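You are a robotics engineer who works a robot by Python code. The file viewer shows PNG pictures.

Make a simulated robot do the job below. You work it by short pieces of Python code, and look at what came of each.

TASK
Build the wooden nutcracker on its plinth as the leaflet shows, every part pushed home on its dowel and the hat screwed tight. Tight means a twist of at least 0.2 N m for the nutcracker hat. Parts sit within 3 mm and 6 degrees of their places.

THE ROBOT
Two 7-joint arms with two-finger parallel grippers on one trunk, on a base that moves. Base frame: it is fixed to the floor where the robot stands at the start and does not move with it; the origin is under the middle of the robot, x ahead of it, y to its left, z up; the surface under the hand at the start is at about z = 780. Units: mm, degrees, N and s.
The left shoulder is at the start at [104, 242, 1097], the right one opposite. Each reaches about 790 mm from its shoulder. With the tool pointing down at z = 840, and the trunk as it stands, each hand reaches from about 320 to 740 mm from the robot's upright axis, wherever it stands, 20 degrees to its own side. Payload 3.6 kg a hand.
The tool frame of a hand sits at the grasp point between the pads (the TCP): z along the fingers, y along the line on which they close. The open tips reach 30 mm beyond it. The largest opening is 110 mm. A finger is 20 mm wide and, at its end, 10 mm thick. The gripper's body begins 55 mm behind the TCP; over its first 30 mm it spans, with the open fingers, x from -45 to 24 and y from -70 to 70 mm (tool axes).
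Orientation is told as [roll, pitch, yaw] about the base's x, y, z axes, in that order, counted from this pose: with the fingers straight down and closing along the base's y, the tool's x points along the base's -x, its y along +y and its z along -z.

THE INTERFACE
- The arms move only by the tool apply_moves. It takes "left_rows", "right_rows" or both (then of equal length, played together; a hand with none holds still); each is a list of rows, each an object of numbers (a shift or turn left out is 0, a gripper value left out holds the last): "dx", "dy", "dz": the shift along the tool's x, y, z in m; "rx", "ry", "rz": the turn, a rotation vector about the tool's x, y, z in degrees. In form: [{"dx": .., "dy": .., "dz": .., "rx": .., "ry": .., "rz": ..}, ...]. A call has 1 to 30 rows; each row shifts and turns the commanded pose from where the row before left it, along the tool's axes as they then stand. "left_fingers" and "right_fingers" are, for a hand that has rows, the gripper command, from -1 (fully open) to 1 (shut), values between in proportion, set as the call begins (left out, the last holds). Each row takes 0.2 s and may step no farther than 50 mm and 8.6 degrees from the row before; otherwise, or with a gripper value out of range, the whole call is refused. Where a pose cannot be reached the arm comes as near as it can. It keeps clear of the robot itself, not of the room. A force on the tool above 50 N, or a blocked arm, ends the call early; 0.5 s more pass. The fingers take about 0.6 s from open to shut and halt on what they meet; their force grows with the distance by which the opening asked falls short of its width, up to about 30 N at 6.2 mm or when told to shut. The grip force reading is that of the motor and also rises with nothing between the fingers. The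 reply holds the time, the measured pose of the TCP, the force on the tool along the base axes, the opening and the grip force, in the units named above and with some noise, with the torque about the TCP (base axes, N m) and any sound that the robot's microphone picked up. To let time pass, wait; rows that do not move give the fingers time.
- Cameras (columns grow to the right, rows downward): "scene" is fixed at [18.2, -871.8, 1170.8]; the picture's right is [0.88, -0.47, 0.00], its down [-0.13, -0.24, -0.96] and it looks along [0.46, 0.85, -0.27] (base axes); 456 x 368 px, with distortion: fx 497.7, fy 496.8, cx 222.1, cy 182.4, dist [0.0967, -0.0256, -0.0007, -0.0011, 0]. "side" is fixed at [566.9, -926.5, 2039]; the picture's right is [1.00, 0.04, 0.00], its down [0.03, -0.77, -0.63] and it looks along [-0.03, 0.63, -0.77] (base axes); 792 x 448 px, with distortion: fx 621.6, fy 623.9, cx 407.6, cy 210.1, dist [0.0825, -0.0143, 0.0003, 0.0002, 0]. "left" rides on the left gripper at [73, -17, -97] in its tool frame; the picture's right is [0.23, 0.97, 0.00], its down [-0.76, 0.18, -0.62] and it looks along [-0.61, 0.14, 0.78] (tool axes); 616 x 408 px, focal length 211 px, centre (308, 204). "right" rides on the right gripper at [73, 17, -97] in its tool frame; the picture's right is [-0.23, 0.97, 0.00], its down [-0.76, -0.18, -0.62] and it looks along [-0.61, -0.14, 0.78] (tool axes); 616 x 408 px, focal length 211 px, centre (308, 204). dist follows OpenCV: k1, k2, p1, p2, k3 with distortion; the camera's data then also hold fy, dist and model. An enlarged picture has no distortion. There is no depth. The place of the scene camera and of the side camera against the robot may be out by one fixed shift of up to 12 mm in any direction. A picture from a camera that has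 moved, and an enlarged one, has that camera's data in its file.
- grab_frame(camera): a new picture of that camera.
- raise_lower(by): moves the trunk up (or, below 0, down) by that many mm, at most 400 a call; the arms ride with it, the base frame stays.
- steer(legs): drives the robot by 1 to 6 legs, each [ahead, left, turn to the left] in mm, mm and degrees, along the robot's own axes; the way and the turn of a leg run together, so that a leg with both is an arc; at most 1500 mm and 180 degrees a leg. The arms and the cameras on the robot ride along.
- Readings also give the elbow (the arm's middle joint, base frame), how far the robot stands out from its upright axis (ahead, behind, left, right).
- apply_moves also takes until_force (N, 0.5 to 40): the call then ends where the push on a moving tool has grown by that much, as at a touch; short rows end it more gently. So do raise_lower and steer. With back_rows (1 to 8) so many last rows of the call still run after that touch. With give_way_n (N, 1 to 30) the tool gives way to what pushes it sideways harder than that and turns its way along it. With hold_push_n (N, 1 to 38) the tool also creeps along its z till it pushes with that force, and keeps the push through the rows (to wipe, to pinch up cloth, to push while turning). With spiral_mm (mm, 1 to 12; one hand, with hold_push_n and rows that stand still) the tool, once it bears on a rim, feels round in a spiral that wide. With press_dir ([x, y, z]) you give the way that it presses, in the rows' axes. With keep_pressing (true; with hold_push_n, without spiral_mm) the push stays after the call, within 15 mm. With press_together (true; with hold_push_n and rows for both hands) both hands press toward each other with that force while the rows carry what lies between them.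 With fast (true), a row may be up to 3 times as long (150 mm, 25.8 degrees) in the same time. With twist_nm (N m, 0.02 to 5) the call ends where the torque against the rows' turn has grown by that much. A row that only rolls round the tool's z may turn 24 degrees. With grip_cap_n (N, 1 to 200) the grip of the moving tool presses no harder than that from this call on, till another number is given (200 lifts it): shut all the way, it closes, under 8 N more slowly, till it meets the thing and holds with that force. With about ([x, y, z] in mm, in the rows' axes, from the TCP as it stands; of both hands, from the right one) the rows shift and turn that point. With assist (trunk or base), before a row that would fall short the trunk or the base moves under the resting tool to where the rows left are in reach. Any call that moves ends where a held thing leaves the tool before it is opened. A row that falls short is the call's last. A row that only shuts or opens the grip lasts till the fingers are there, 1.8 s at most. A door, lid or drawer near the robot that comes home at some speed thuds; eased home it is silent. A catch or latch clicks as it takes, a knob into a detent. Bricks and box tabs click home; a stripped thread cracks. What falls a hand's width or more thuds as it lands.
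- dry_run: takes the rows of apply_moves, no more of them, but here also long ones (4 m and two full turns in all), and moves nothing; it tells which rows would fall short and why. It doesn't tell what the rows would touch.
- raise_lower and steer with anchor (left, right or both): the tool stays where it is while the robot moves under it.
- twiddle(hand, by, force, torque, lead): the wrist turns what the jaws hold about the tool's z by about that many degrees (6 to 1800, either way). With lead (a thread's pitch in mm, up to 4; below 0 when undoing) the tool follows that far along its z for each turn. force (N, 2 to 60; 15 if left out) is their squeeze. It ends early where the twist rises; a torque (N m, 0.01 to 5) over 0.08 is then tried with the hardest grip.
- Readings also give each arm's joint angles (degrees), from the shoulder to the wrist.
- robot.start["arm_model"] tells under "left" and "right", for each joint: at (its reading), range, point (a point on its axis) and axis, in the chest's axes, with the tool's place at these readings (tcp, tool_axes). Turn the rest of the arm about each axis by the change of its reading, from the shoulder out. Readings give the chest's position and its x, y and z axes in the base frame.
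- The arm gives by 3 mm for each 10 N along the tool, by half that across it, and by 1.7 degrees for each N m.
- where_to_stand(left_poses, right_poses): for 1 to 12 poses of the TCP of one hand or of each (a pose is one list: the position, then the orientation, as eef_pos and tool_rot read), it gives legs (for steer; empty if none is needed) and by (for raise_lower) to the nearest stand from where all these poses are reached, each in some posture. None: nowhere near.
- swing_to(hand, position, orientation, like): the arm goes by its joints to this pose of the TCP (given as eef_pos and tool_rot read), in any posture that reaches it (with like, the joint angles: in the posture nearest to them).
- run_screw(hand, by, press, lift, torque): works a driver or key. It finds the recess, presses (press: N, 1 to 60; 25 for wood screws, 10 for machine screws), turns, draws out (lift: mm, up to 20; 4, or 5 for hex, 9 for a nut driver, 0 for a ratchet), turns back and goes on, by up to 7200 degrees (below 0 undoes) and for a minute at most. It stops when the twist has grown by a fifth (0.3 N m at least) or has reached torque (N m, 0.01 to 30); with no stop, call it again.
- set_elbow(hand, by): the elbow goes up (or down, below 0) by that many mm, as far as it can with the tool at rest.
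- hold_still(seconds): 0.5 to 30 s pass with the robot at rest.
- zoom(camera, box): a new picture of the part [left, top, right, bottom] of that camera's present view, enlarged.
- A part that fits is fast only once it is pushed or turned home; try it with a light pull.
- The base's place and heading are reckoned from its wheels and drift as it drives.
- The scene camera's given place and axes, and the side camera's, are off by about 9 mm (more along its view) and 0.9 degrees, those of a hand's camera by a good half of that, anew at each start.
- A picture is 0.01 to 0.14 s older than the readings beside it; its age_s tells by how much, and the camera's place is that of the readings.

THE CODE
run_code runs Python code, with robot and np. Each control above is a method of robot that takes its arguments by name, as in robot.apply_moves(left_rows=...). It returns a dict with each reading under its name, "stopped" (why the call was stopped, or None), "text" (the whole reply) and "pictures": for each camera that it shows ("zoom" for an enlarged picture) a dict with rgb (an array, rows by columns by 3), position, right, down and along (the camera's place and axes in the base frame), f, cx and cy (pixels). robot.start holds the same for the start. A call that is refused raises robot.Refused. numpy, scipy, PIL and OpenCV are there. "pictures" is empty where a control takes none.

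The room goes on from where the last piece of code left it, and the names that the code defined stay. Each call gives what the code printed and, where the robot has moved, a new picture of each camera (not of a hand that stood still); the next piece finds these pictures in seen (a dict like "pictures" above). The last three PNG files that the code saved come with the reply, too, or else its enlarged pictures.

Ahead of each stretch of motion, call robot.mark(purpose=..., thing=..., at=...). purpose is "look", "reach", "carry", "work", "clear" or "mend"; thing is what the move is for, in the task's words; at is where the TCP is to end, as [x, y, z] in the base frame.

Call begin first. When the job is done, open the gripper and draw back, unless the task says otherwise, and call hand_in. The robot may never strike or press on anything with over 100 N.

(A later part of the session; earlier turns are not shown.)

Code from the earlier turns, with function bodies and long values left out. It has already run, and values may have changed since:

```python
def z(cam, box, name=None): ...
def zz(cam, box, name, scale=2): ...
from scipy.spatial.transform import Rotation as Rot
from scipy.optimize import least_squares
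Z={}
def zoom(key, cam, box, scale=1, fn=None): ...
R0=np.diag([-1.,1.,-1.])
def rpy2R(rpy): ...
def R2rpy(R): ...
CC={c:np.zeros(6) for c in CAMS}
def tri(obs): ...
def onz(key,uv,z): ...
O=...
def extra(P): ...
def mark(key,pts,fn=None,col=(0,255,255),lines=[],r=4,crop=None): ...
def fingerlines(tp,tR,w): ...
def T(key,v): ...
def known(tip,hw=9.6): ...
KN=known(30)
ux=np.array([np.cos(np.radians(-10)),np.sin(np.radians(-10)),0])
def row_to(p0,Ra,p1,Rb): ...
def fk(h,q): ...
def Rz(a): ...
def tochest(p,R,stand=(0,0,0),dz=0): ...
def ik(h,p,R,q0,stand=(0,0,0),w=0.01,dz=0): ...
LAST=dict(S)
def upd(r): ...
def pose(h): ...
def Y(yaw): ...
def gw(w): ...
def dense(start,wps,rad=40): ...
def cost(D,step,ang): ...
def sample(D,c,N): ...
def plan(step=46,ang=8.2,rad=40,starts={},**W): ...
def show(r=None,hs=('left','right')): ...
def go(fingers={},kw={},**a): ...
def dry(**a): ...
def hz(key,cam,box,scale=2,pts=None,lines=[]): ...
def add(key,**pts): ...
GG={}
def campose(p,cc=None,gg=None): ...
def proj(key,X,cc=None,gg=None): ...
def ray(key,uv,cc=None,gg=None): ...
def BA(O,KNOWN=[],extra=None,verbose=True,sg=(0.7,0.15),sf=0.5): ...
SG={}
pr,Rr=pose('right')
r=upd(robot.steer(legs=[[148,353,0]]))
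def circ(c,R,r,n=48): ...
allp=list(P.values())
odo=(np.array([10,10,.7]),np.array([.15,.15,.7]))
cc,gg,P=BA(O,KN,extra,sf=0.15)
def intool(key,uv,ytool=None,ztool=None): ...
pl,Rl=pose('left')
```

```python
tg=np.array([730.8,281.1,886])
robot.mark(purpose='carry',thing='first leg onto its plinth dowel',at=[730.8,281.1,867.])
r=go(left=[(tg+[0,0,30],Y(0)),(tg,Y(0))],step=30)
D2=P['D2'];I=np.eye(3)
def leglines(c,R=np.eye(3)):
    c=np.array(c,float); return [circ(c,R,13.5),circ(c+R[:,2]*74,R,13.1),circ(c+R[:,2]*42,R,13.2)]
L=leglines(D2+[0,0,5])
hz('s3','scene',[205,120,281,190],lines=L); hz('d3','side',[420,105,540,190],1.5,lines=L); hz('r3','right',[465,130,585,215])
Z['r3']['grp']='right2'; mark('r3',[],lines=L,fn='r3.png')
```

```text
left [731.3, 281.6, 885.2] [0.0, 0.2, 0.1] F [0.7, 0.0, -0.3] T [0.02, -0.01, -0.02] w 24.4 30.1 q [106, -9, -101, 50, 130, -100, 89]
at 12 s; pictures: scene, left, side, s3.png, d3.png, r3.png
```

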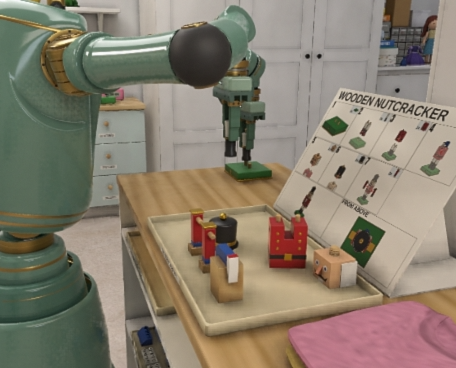

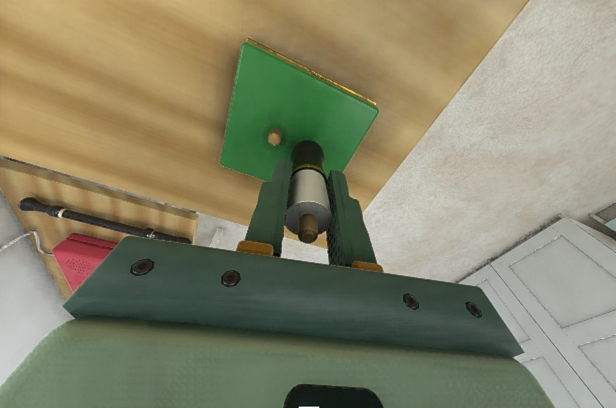

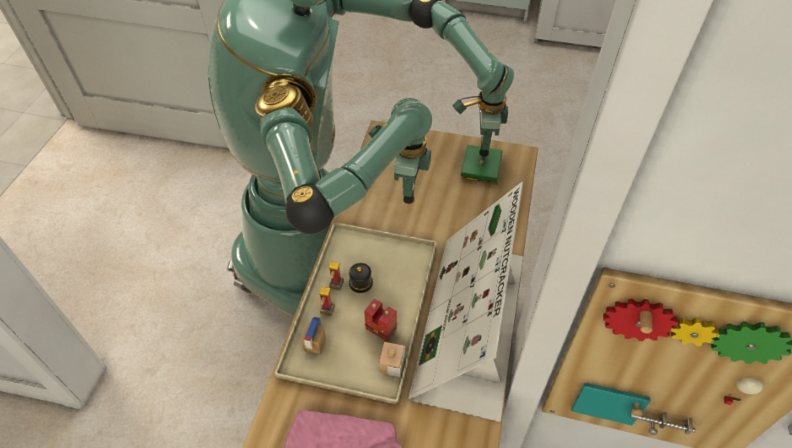

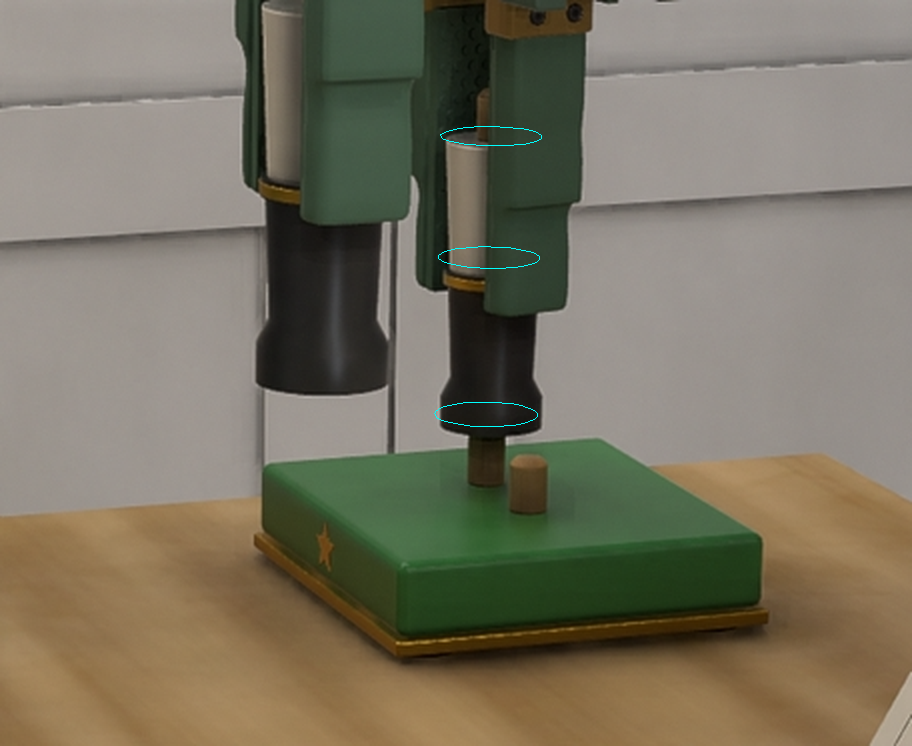

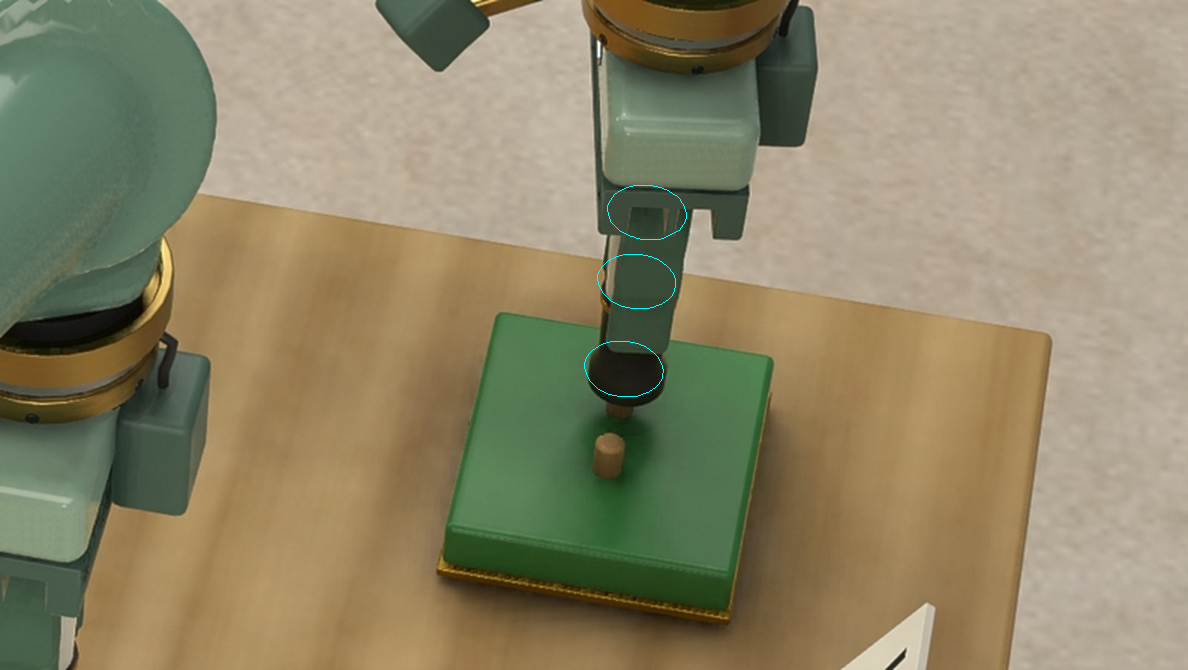

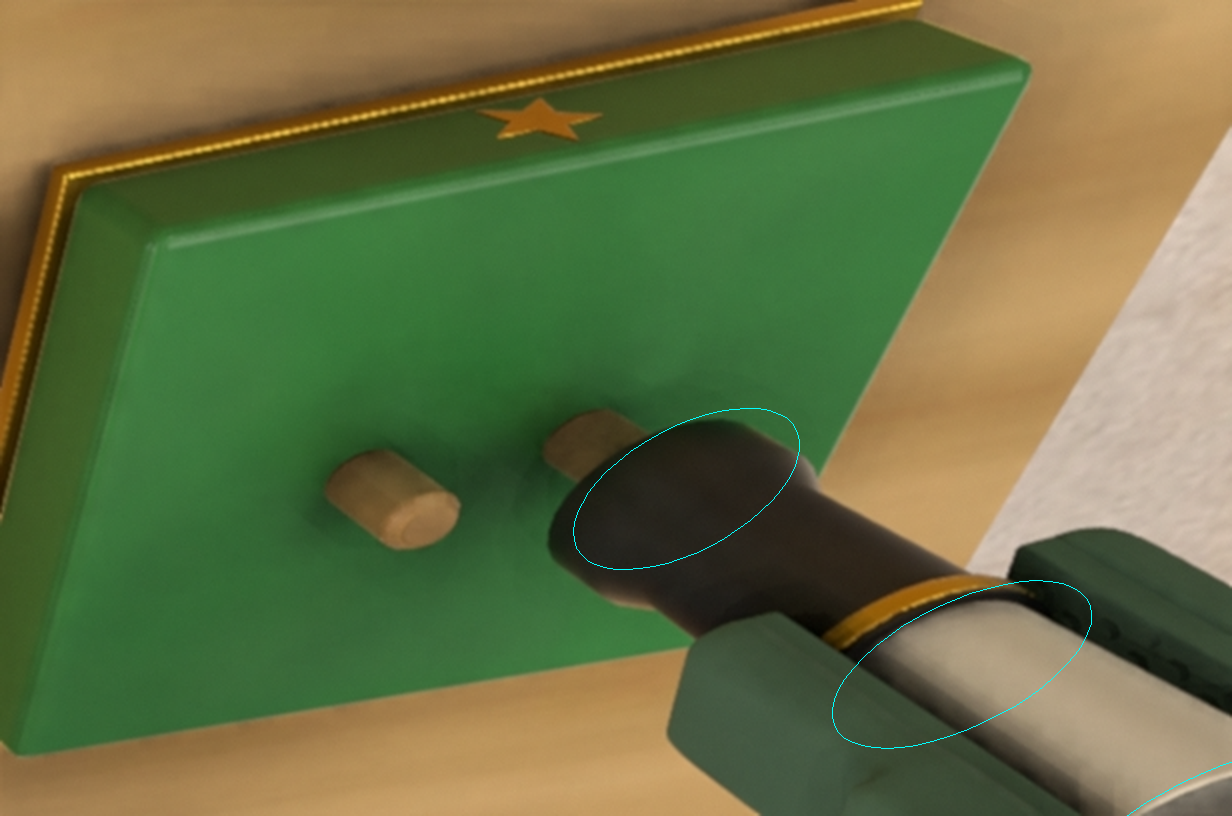

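```python
c0=D2+[0,0,5]
print([proj(k,c0) for k in('s3','d3','r3')], 'dowel',proj('s2',D2),proj('d2',D2),proj('r2_a',D2))
X=tri(dict(s3=(491,425),d3=(626.5,379),r3=(662,503))); print(X-D2)
X=tri(dict(s3=(491,425),d3=(626.5,379))); print(X-D2)
hz('l3','left',[215,35,385,200],pts=[P[n]-GG['left2'][:3] for n in('D1','rim_mm','rim_mp','star')]);
```

```text
[array([486.21, 414.3 ]), array([623.86, 368.85]), array([684.82, 491.28])] dowel [485.88 432.78] [622.36 379.05] [733.75 518.52]
[ 1.21 -1.95  2.99]
[ 0.9  -1.67  2.18]
at 12 s; pictures: l3.png
```

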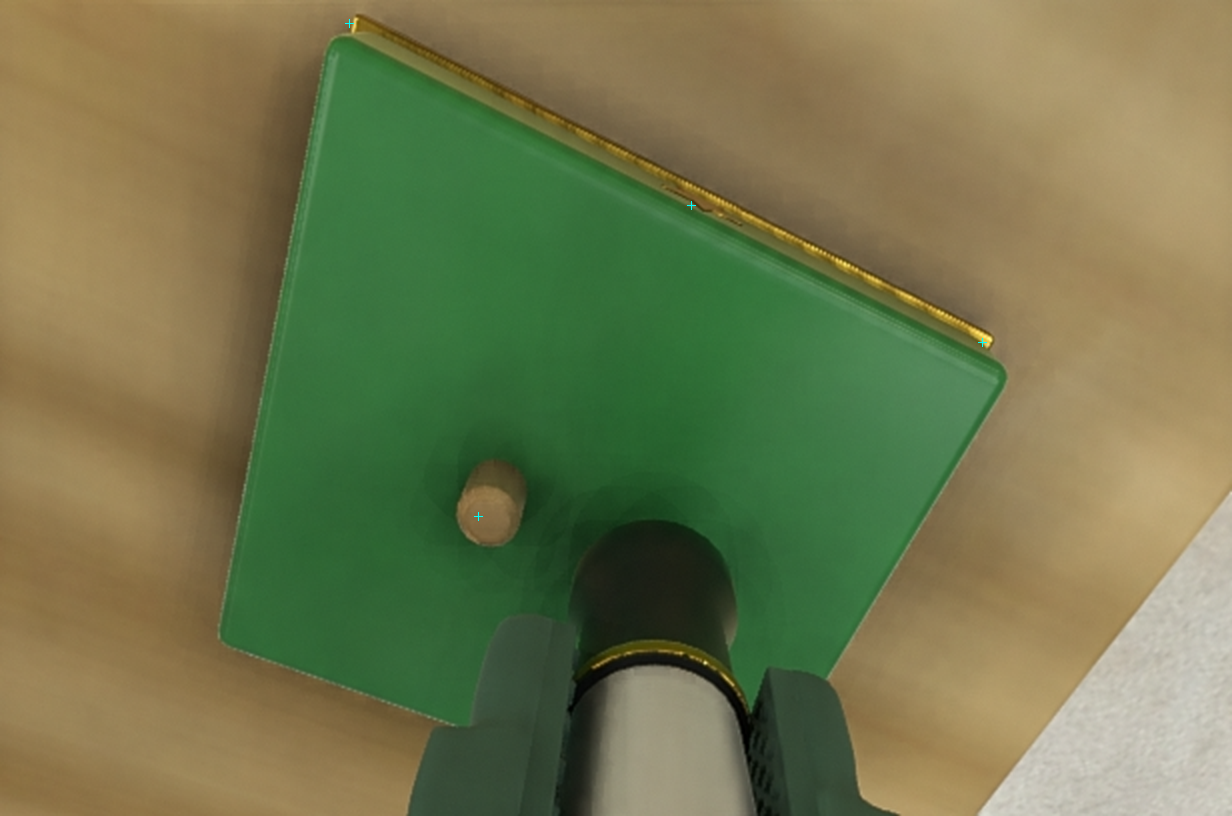

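```python
def rel(h,steps,**kw):
    p,R=pose(h); rows=[]
    for s in steps:
        d=R.T@np.array(s,float)/1000; rows.append(dict(dx=float(d[0]),dy=float(d[1]),dz=float(d[2])))
    r=upd(robot.apply_moves(**{h+'_rows':rows},**kw)); show(r,[h]); return r
robot.mark(purpose='work',thing='push the first leg onto its dowel',at=[730.3,283.2,868.])
r=rel('left',[(-1,1.6,-0.5)]+[(0,0,-2.5)]*7,until_force=8); print(r['text'][:600])
```

```text
STOPPED: stopped in row 8 (left hand): the force on the tool changed by as much as was asked; the commanded pose now lies on the row's line, as far along as the tool got
left [729.5, 280.5, 870.3] [0.1, 0.2, 0.1] F [0.6, -2.2, -0.6] T [0.03, -0.02, 0.02] w 24.4 29.7 q [105, -8, -102, 51, 128, -98, 89]
time: 14.2
left_eef_pos: [729.5, 280.5, 870.3]
left_tool_rot: [0.1, 0.2, 0.1]
left_ft_force: [0.6, -2.2, -0.6]
left_ft_torque: [0.03, -0.02, 0.02]
left_grip_width: 24.4
left_finger_force: 29.7
left_joint angles: [104.6, -8.5, -101.9, 51.1, 128.3, -97.8, 88.7]
left_elbow: [555.7, 508.8, 1097.9]
right_eef_pos: [535.2, 28.2, 974.5]
right_tool_rot: [-0.1, 0.2, -10.0]
right_ft_force: [0.6, 0.3, 0.0]
right_ft_torque: [0.03, 0.0, 0.01]
right_grip_width: 24.4
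right_finger_force: 30.2
right_joint angles: [118.4, 75.5, -92.4, 131.5, -119.6, 119.6, -154.1]
right_elbow: [354.6, -194.5, 1126.1]
left joints
at 14 s; pictures: scene, left, side
```

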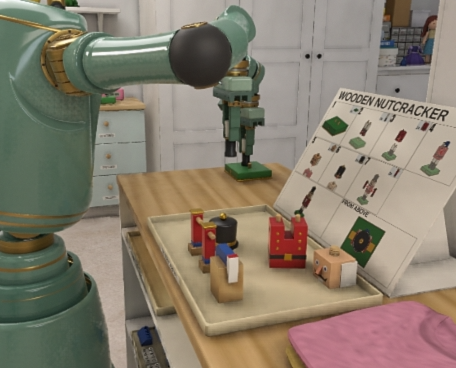

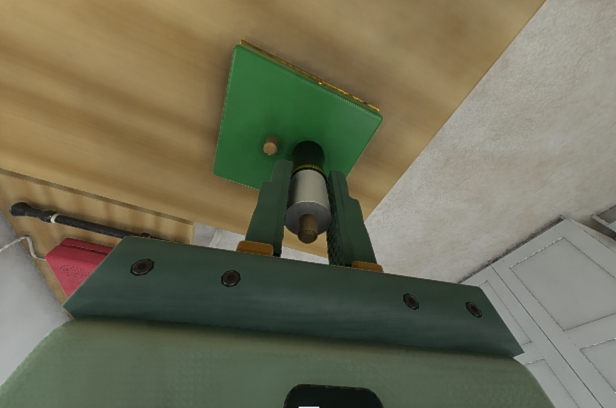

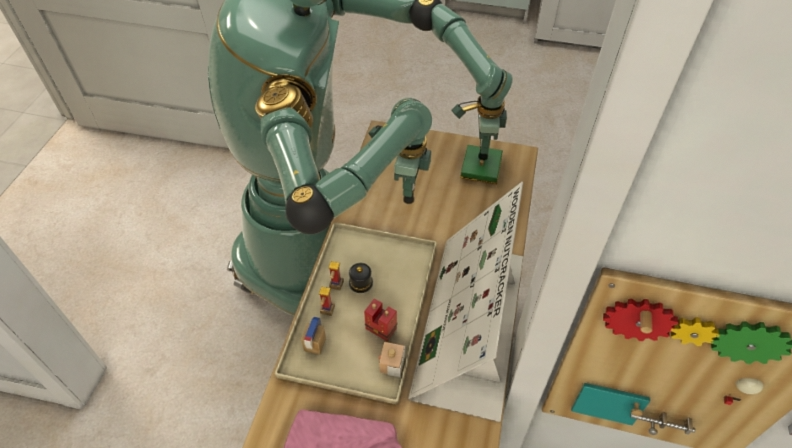

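```python
print(r['text'][600:])
hz('s4','scene',[222,135,273,185]); hz('r4','right',[465,130,585,215]);
```

```text
allow a turn about the tool's z of: [270.0, -100.0]
trunk travel left (down, up): [-217.0, 546.0]
robot x, y, heading: [149.9, 344.8, 0.1]
stands out: [635.0, 320.0, 302.0, 602.0]
chest position: [233.4, 344.4, 1104.9]
chest axes: [[0.9726, 0.0001, -0.2325], [0.0, 1.0, 0.0005], [0.2325, -0.0005, 0.9726]]
heard: snap
stopped in row 8 (left hand): the force on the tool changed by as much as was asked; the commanded pose now lies on the row's line, as far along as the tool got
at 14 s; pictures: s4.png, r4.png
```

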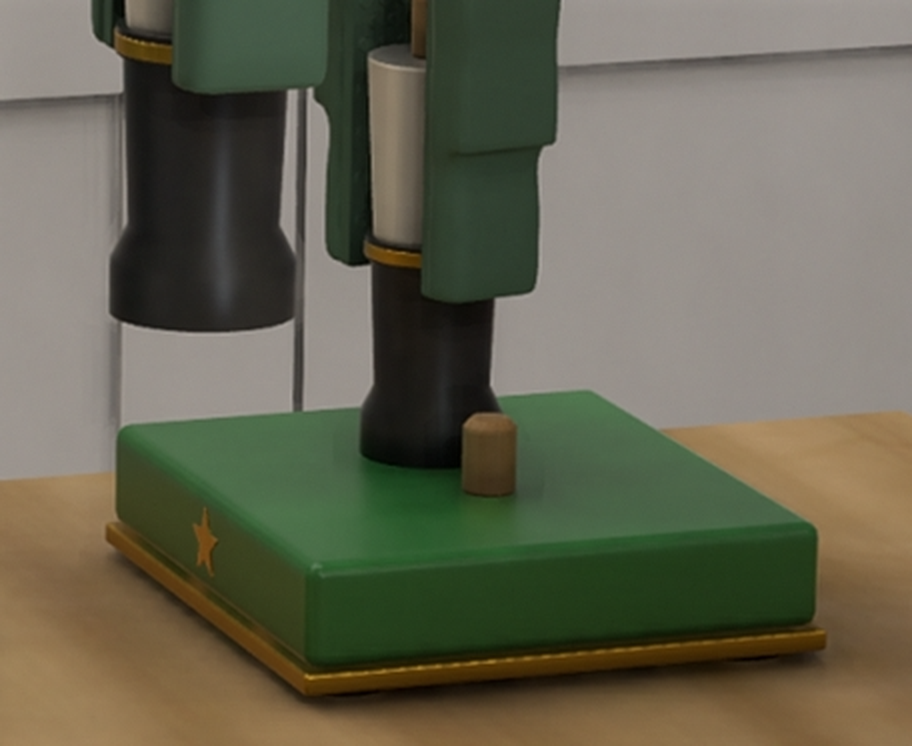

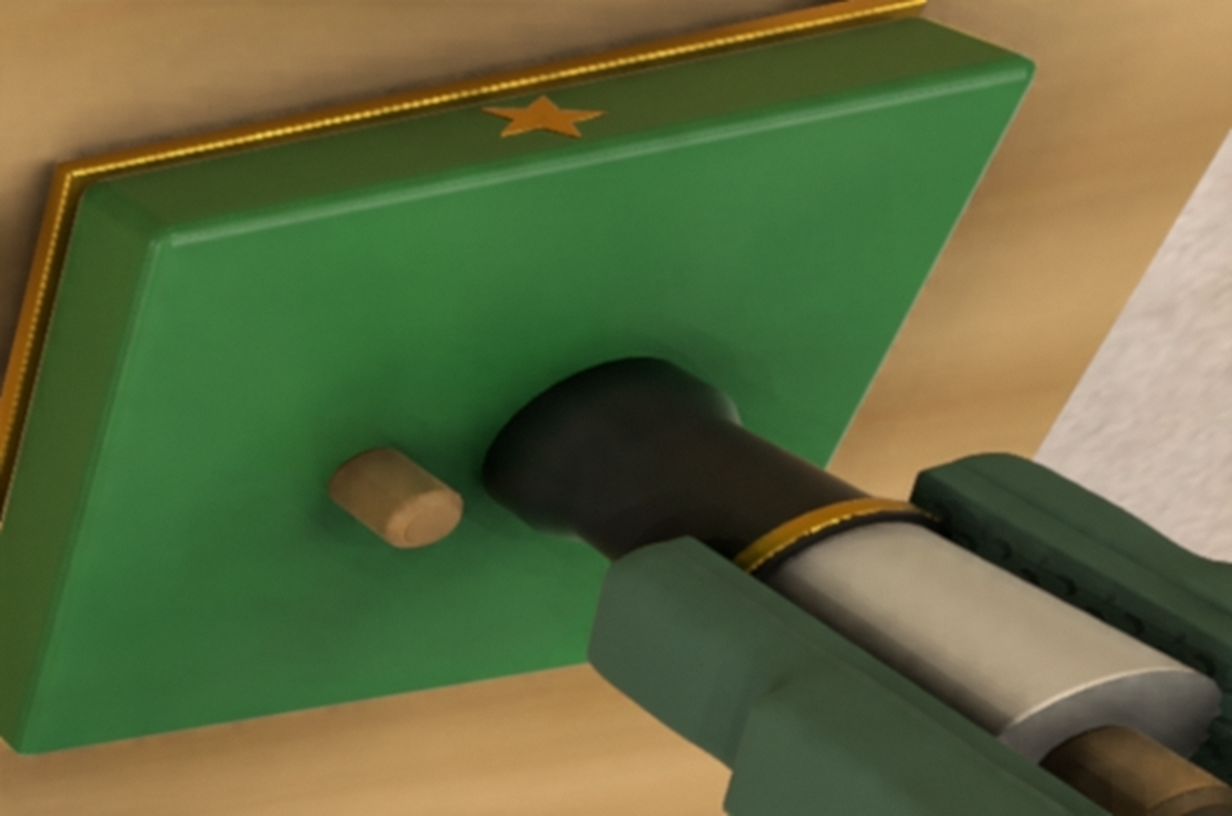

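```python
def show(r=None,hs=('left','right')):
    if r is not None:
        if r.get('stopped'): print('STOPPED:',r['stopped'])
        std=('time','left_','right_','left joints','right joints','trunk travel','robot x','stands out','chest','stopped in')
        for l in r['text'].split('\n'):
            if not l.startswith(std): print('  >>',l)
    for h in hs: print(h,LAST[h+'_eef_pos'],LAST[h+'_tool_rot'],'F',LAST[h+'_ft_force'],'T',LAST[h+'_ft_torque'],'w',LAST[h+'_grip_width'],LAST[h+'_finger_force'],'q',np.round(LAST[h+'_joint angles']).astype(int).tolist())
r=rel('left',[(0,0,-1.5)]*5,until_force=16)
hz('s4','scene',[222,135,273,185]);
```

```text
left [729.4, 280.4, 870.2] [-0.1, 0.0, 0.1] F [0.4, -2.6, 15.2] T [0.08, 0.09, 0.06] w 24.4 30.1 q [104, -9, -102, 51, 128, -98, 88]
at 15 s; pictures: scene, side, s4.png
```

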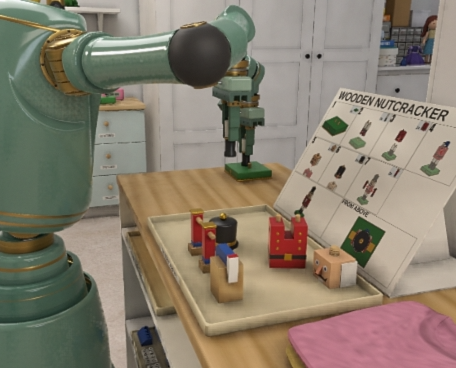

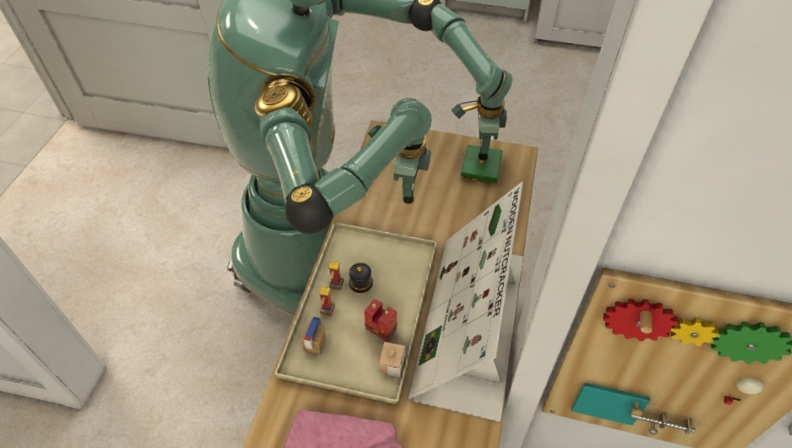

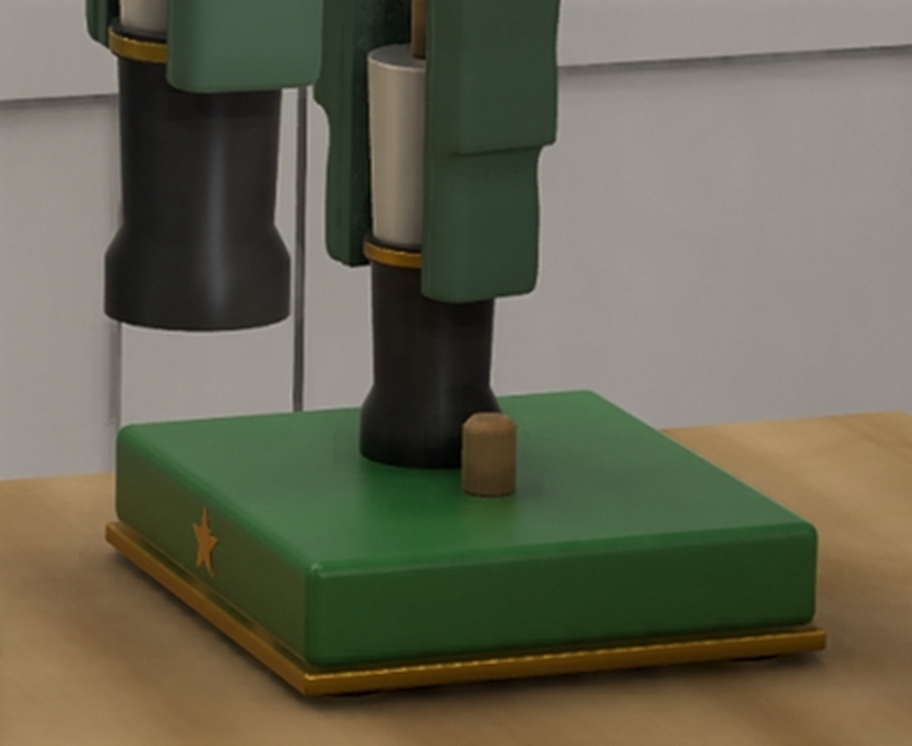

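```python
print('right dowel top in tool',intool('r2_c',(611,732),ztool=850.6-872.5))
OFF=np.array([1.0,7.2,0.])   # world = reading + OFF
Cw=(P['D1']+P['D2'])/2; Cw[2]=0; C=Cw-OFF
def Hz(az,pitch=0):  # level tool, camera below; pitch>0 points the fingers down
    return Rz(az)@Rot.from_euler('y',-90+pitch,degrees=True).as_matrix()@R0
def dirz(az): return np.array([np.cos(np.radians(az)),np.sin(np.radians(az)),0])
STN=(150,345,0.1)
q=np.array(LAST['left_joint angles'])
sb=C-170*dirz(-45)+[0,0,925]
for p,R in((C+[0,15,950],Y(0)),(C-90*dirz(-45)+[0,0,960],Hz(-20,50)),(sb,Hz(-45)),(C-110*ux+[0,0,900],Hz(-10)),(C-43*ux+[0,0,900],Hz(-10))):
    q,e,el=ik('left',p,R,q,STN,w=0.02); print(p,q.round(),round(e,1),el.round())
pl,Rl=pose('left')
WL=[(pl+[0,0,70],Y(0)),(C-90*dirz(-45)+[0,0,960],Hz(-20,55)),(sb,Hz(-45))]
dry(left=WL)
dry(left=WL+[(C-110*ux+[0,0,900],Hz(-10)),(C-43*ux+[0,0,900],Hz(-10))])
tg=P['D1']-OFF; tg[2]=889
dry(right=[(tg+[0,0,60],Y(-100)),(tg,Y(-100))])
```

```text
right dowel top in tool [  2.62   1.38 -21.9 ]
[726.34 281.02 950.  ] [ 113.   -8.  -99.   52.  137. -107.   93.] 0.0 [ 555.  514. 1143.]
[662.7  329.66 960.  ] [107.  19. -91. 117.  83. -97. 111.] 0.0 [ 558.  661. 1112.]
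[606.13 386.23 925.  ] [  99.   41. -127.  135.  -28.  -71.  138.] 0.0 [ 501.  776. 1058.]
[618.01 285.12 900.  ] [  62.    8.  -95.  114.   -4. -117.  122.] 0.0 [485. 602. 886.]
[683.99 273.49 900.  ] [  69.    7.  -94.  103.   -2. -106.  123.] 0.0 [510. 595. 916.]
16 every row is in reach
22 every row is in reach
14 right hand would fall short: row 9, 10, 11, 12, 13, 14 (row 9: the arm would meet the other arm; short by 8.0 mm and 2.0 degrees; the last pose is in reach with the trunk moved by -150.0 mm; with assist the robot looks for a place from which the rows are in reach)
at 15 s; pictures: scene, side
```

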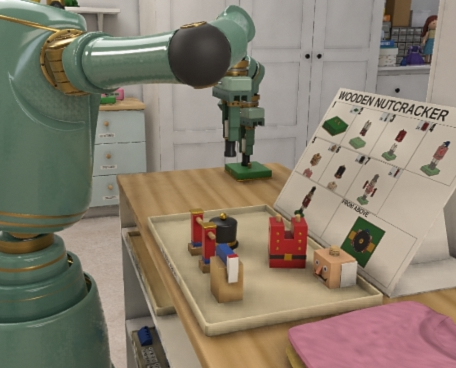

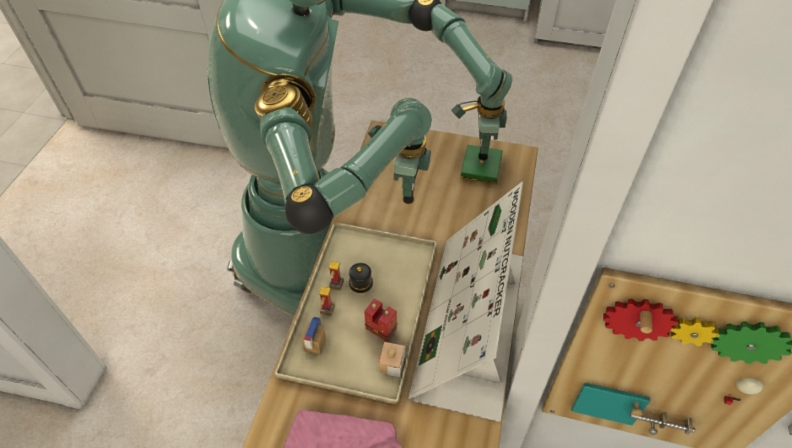

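```python
r=rel('left',[(0,0,4),(0,0,4.2),(0,0,0),(0,0,0)])
```

```text
left [730.1, 282.3, 869.7] [0.0, 0.2, 0.0] F [-0.6, 0.9, -4.4] T [0.0, 0.01, -0.02] w 24.3 30.7 q [104, -8, -102, 51, 128, -98, 89]
at 16 s; pictures: scene, side
```

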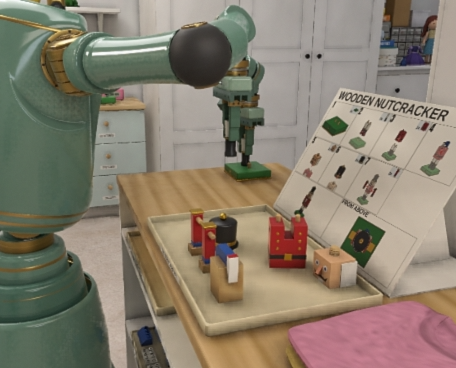

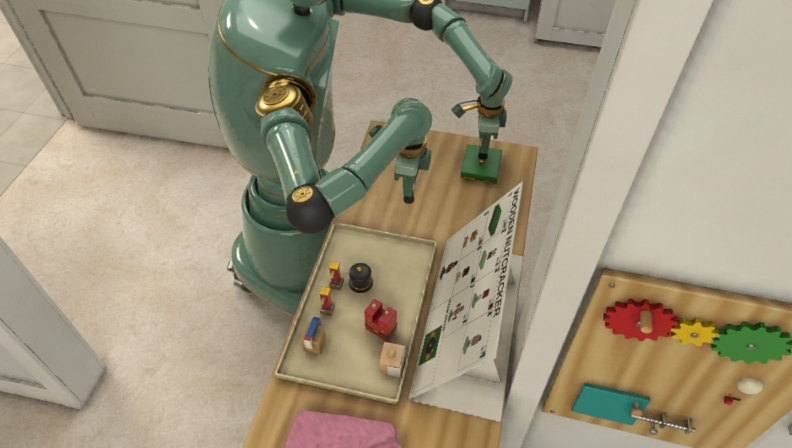

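```python
robot.mark(purpose='clear',thing='first leg',at=[float(v) for v in sb])
r=rel('left',[(0,0,-1.5),(0,0,0)],left_fingers=gw(80))
pl,Rl=pose('left')
WL=[(pl+[0,0,80],Y(0)),(C-90*dirz(-45)+[0,0,965],Hz(-20,55)),(sb,Hz(-45))]
r=go(left=WL,rad=25)
Rp=Y(-100); tg=P['D1']-OFF; tg[2]=891; tg=tg-Rp@np.array([1.2,0,0])
dry(right=[(tg+[0,0,60],Rp),(tg,Rp)])
robot.mark(purpose='carry',thing='second leg onto its plinth dowel',at=[float(tg[0]),float(tg[1]),872.])
r=go(right=[(tg+[-15,-25,60],Rp),(tg+[0,0,25],Rp),(tg,Rp)],rad=30)
D1=P['D1']; L=leglines(D1+[0,0,4])
hz('s5','scene',[212,125,288,187],lines=L); hz('d5','side',[420,105,540,190],1.5,lines=L);
```

```text
left [730.1, 282.3, 869.5] [0.0, -0.3, -0.1] F [0.3, -0.6, 0.1] T [0.0, -0.04, 0.02] w 80.0 0.1 q [104, -8, -102, 52, 128, -98, 89]
left [603.9, 386.8, 925.3] [-10.8, -89.7, -34.3] F [0.2, 0.5, 0.8] T [-0.01, 0.01, 0.02] w 80.0 0.0 q [85, 47, -112, 135, -31, -60, 125]
14 every row is in reach
right [722.6, 250.5, 891.2] [-0.3, -0.1, -100.0] F [0.3, 0.3, -0.1] T [0.02, -0.01, 0.01] w 24.4 29.9 q [98, 21, -85, 81, -132, 113, -57]
at 24 s; pictures: scene, right, left, side, s5.png, d5.png
```

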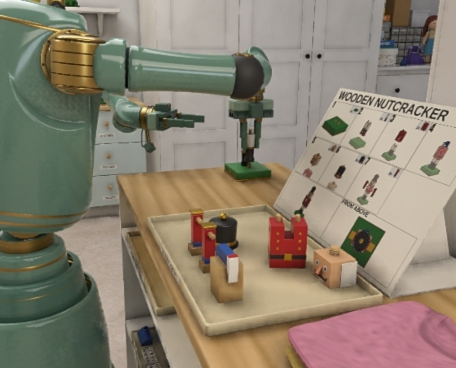

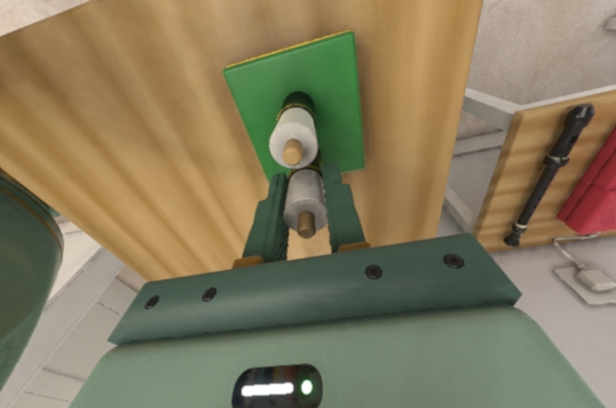

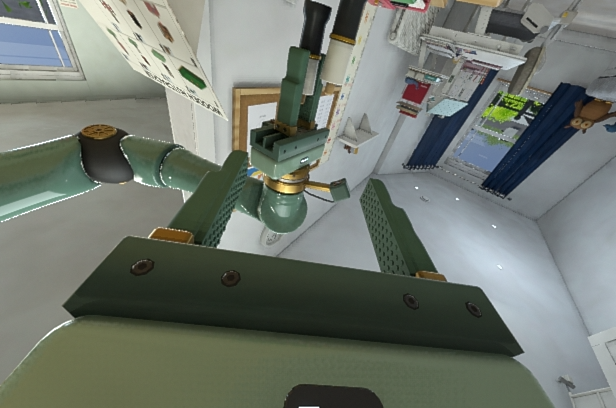

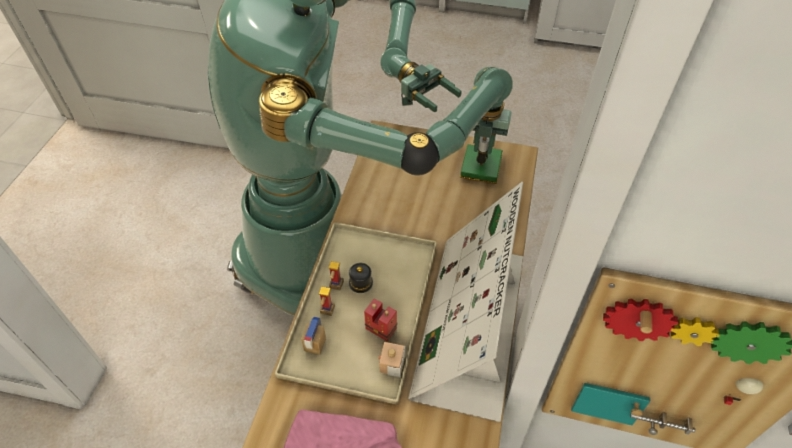

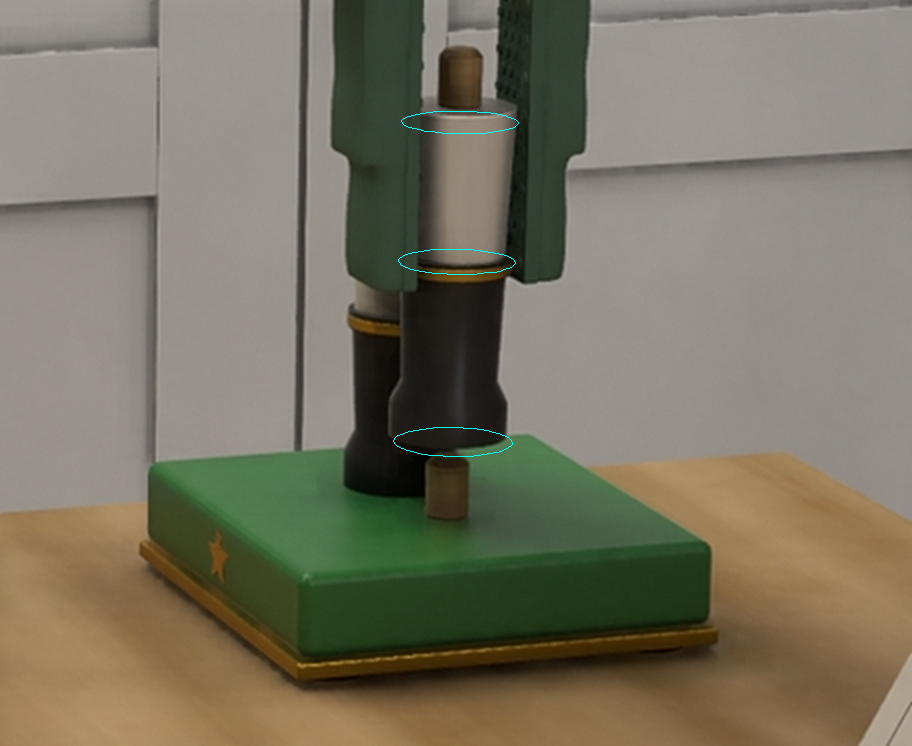

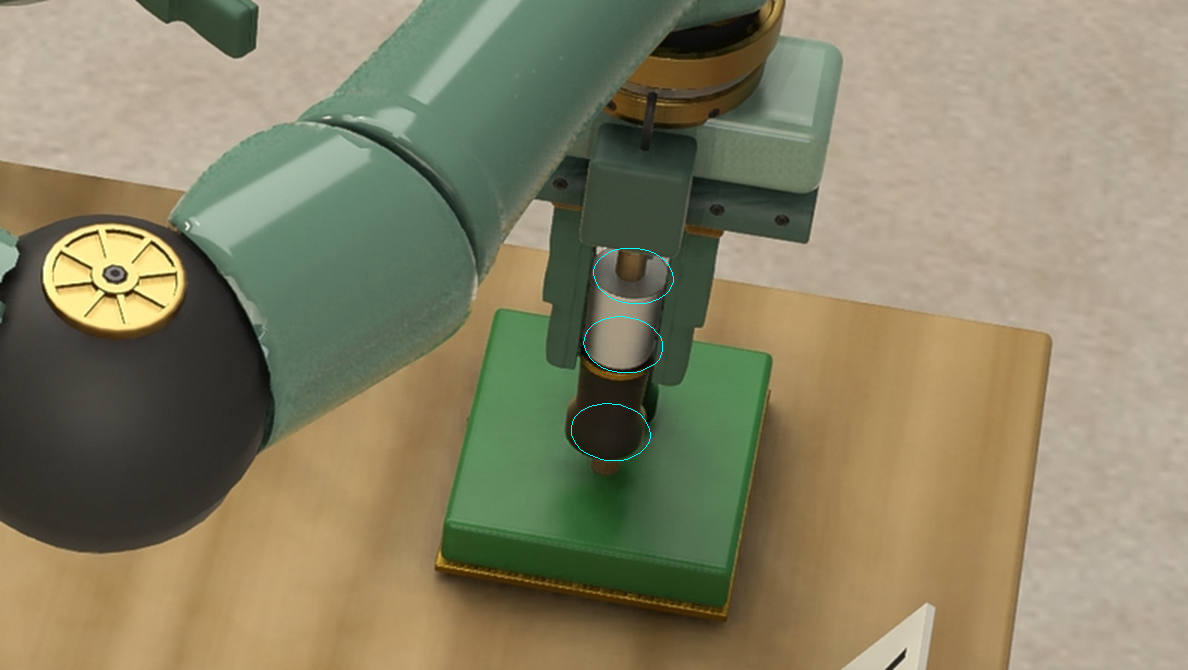

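```python
def shiftfit(obs):
    # obs: list of (key, name or point, uv); planar shift+yaw of a rigid thing about Cw
    def res(x):
        r=[]
        for k,X,uv in obs:
            X=P[X] if isinstance(X,str) else np.array(X)
            r+=list(proj(k,Rz(x[2])@(X-Cw)+Cw+[x[0],x[1],0])-uv)
        return r
    s=least_squares(res,[0,0,0]); return s.x,np.array(s.fun)
print(shiftfit([('sc_pl','rim_mm',(308,493)),('sc_pl','rim_pm',(725,456)),('sc_pl','rim_mp',(145,371)),('d2','rim_mm',(438,565)),('d2','rim_pm',(730,616))]))
x,f=shiftfit([('s5','rim_mm',(301,667)),('s5','rim_pm',(718,630)),('s5','rim_mp',(139,545)),('d5','rim_mm',(436,563)),('d5','rim_pm',(728,613))]); print(x,f)
print('boot',tri(dict(s5=(448,436),d5=(605.5,431)))-D1,'dowel base',tri(dict(s5=(447.5,514),d5=(604.5,464)))-D1)
hz('r5','right',[215,20,375,245]); hz('l5','left',[280,0,383,68]);
```

```text
(array([-0.14,  0.09,  0.13]), array([ 0.23,  0.77, -1.95,  0.05,  0.78, -1.32,  1.19,  1.64, -0.15, -0.2 ]))
[-1.19  1.09  0.23] [ 1.16 -0.23 -1.86 -1.08  0.63 -2.04  0.35  1.59 -1.05  0.36]
boot [-2.07 -1.29  5.84] dowel base [ -0.31   1.34 -13.29]
at 24 s; pictures: r5.png, l5.png
```

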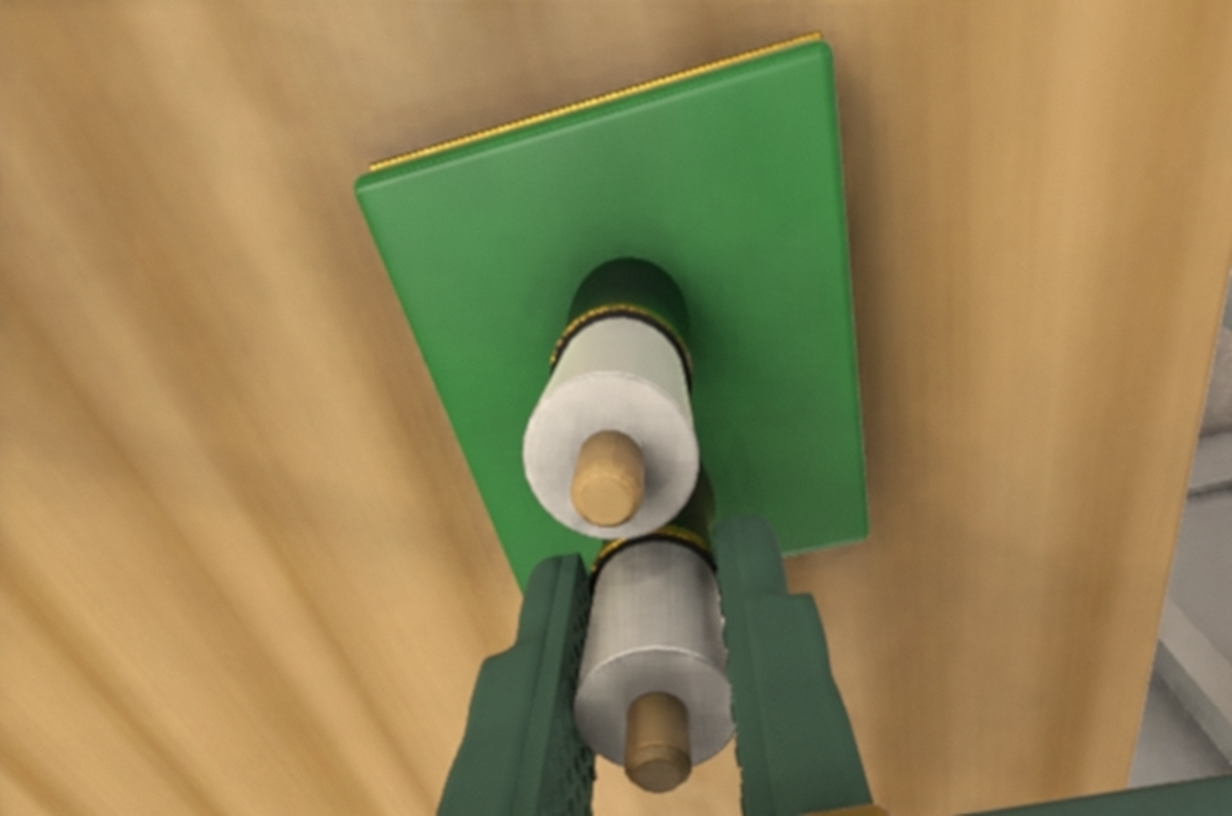

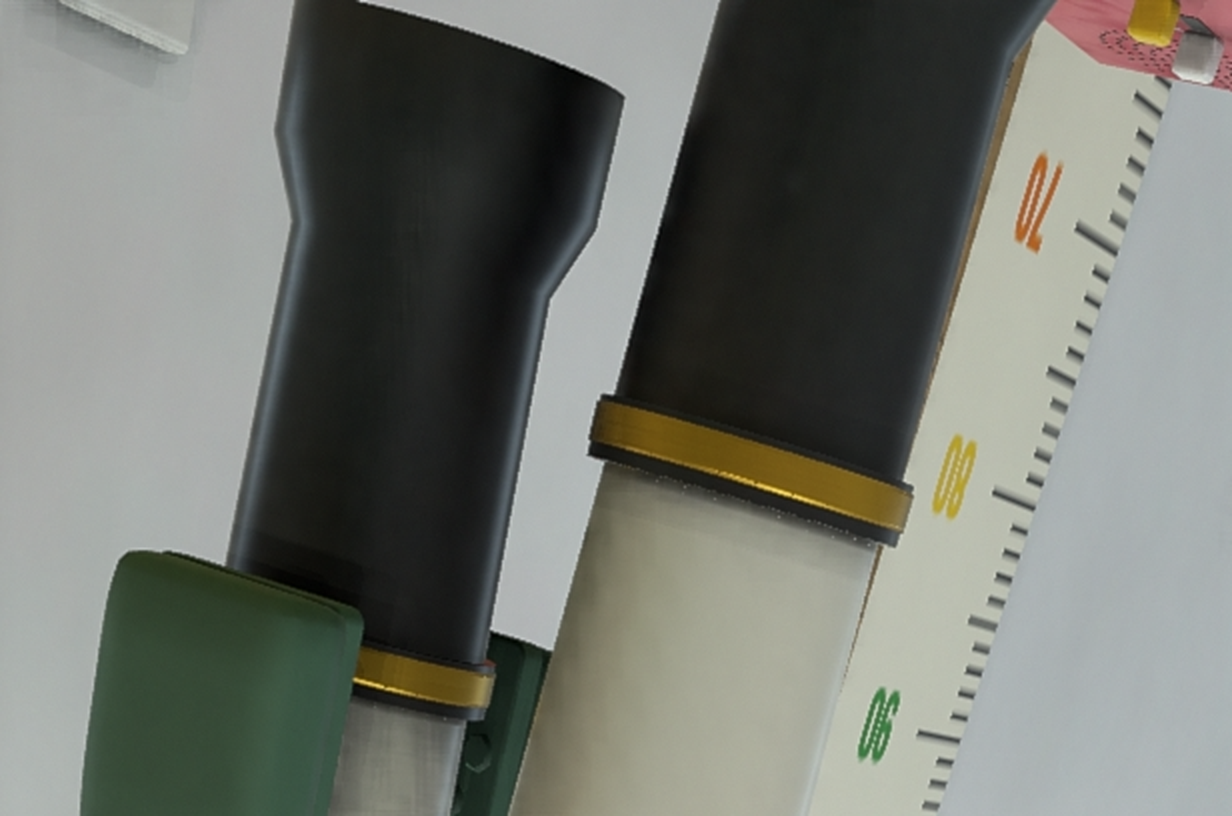

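```python
def az(key,uv):
    c,d=ray(key,uv); return c,np.degrees(np.arctan2(d[1],d[0]))
c,a1=az('l5',(423,257)); _,a1b=az('l5',(362,590)); _,a2=az('l5',(751,469)); _,a2b=az('l5',(820,150))
D1n=D1+[-1,1.1,0]; D2n=P['D2']+[-1.1,1.1,0]
cw=c+OFF
e1=np.degrees(np.arctan2(*(D1n-cw)[[1,0]])); e2=np.degrees(np.arctan2(*(D2n-cw)[[1,0]]))
print(a1,a1b,a2,a2b,e1,e2,'offset to the left of view',np.radians((a1-a2)-(e1-e2))*np.linalg.norm((D1n-cw)[:2]), 'dir',dirz(e1+90))
print('legA dowel in right tool',intool('r5',(606,497),ztool=891.2-892))
```

```text
-44.49142565224608 -44.43926820468867 -38.10675607072571 -38.348498597201015 -44.03555533695091 -38.45043225561045 offset to the left of view -3.784437733145479 dir [0.7  0.72 0.  ]
legA dowel in right tool [31.77  0.69 -0.8 ]
at 24 s; pictures: none, as the robot has not moved
```

```python
robot.mark(purpose='work',thing='push the second leg onto its dowel',at=[724.,253.,871.])
r=rel('right',[(1.3,2.5,-2.5)]+[(0,0,-3)]*8,until_force=14)
```

```text
STOPPED: stopped in row 9 (right hand): the force on the tool changed by as much as was asked; the commanded pose now lies on the row's line, as far along as the tool got
  >> heard: snap
right [724.8, 253.8, 872.7] [0.0, 0.0, -99.8] F [0.7, 2.3, 2.7] T [0.03, 0.0, 0.01] w 24.4 30.0 q [96, 20, -86, 80, -133, 110, -56]
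at 26 s; pictures: scene, right, side
```

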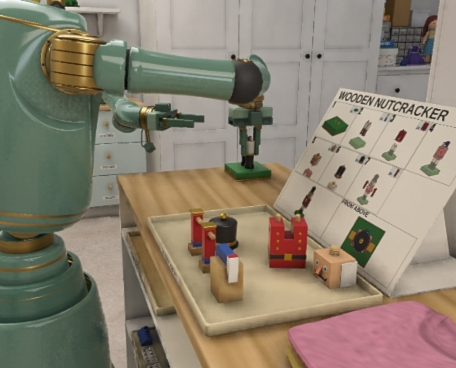

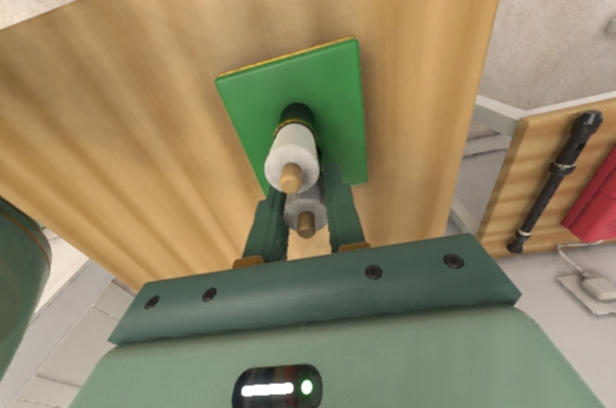

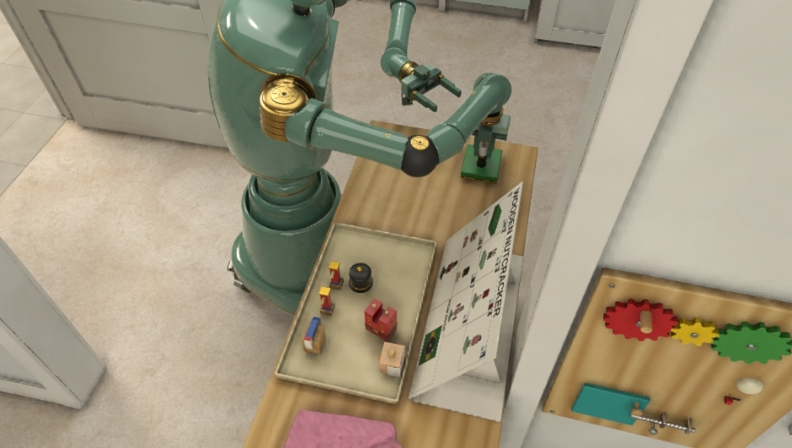

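```python
hz('s6','scene',[212,125,288,187])
bc=(P['bFL']+P['bBL']+P['bFR']+P['bBR'])/4
lat=(P['bFR']-P['bFL']+P['bBR']-P['bBL']+P['B2']-P['B1']); byaw=np.degrees(np.arctan2(lat[1],lat[0])); print(bc,(P['B1']+P['B2'])/2,byaw)
tg=bc-OFF; tg[2]=925; Rb=Y(byaw-90)
pr,Rr=pose('right')
W=[(pr+[0,0,85],Rr),(tg+[0,0,35],Rb),(tg,Rb)]
dry(right=W)
```

```text
[ 488.39 -241.41  859.64] [ 488.27 -241.48  871.57] -29.26511007391449
16 every row is in reach
at 26 s; pictures: scene, side, s6.png
```

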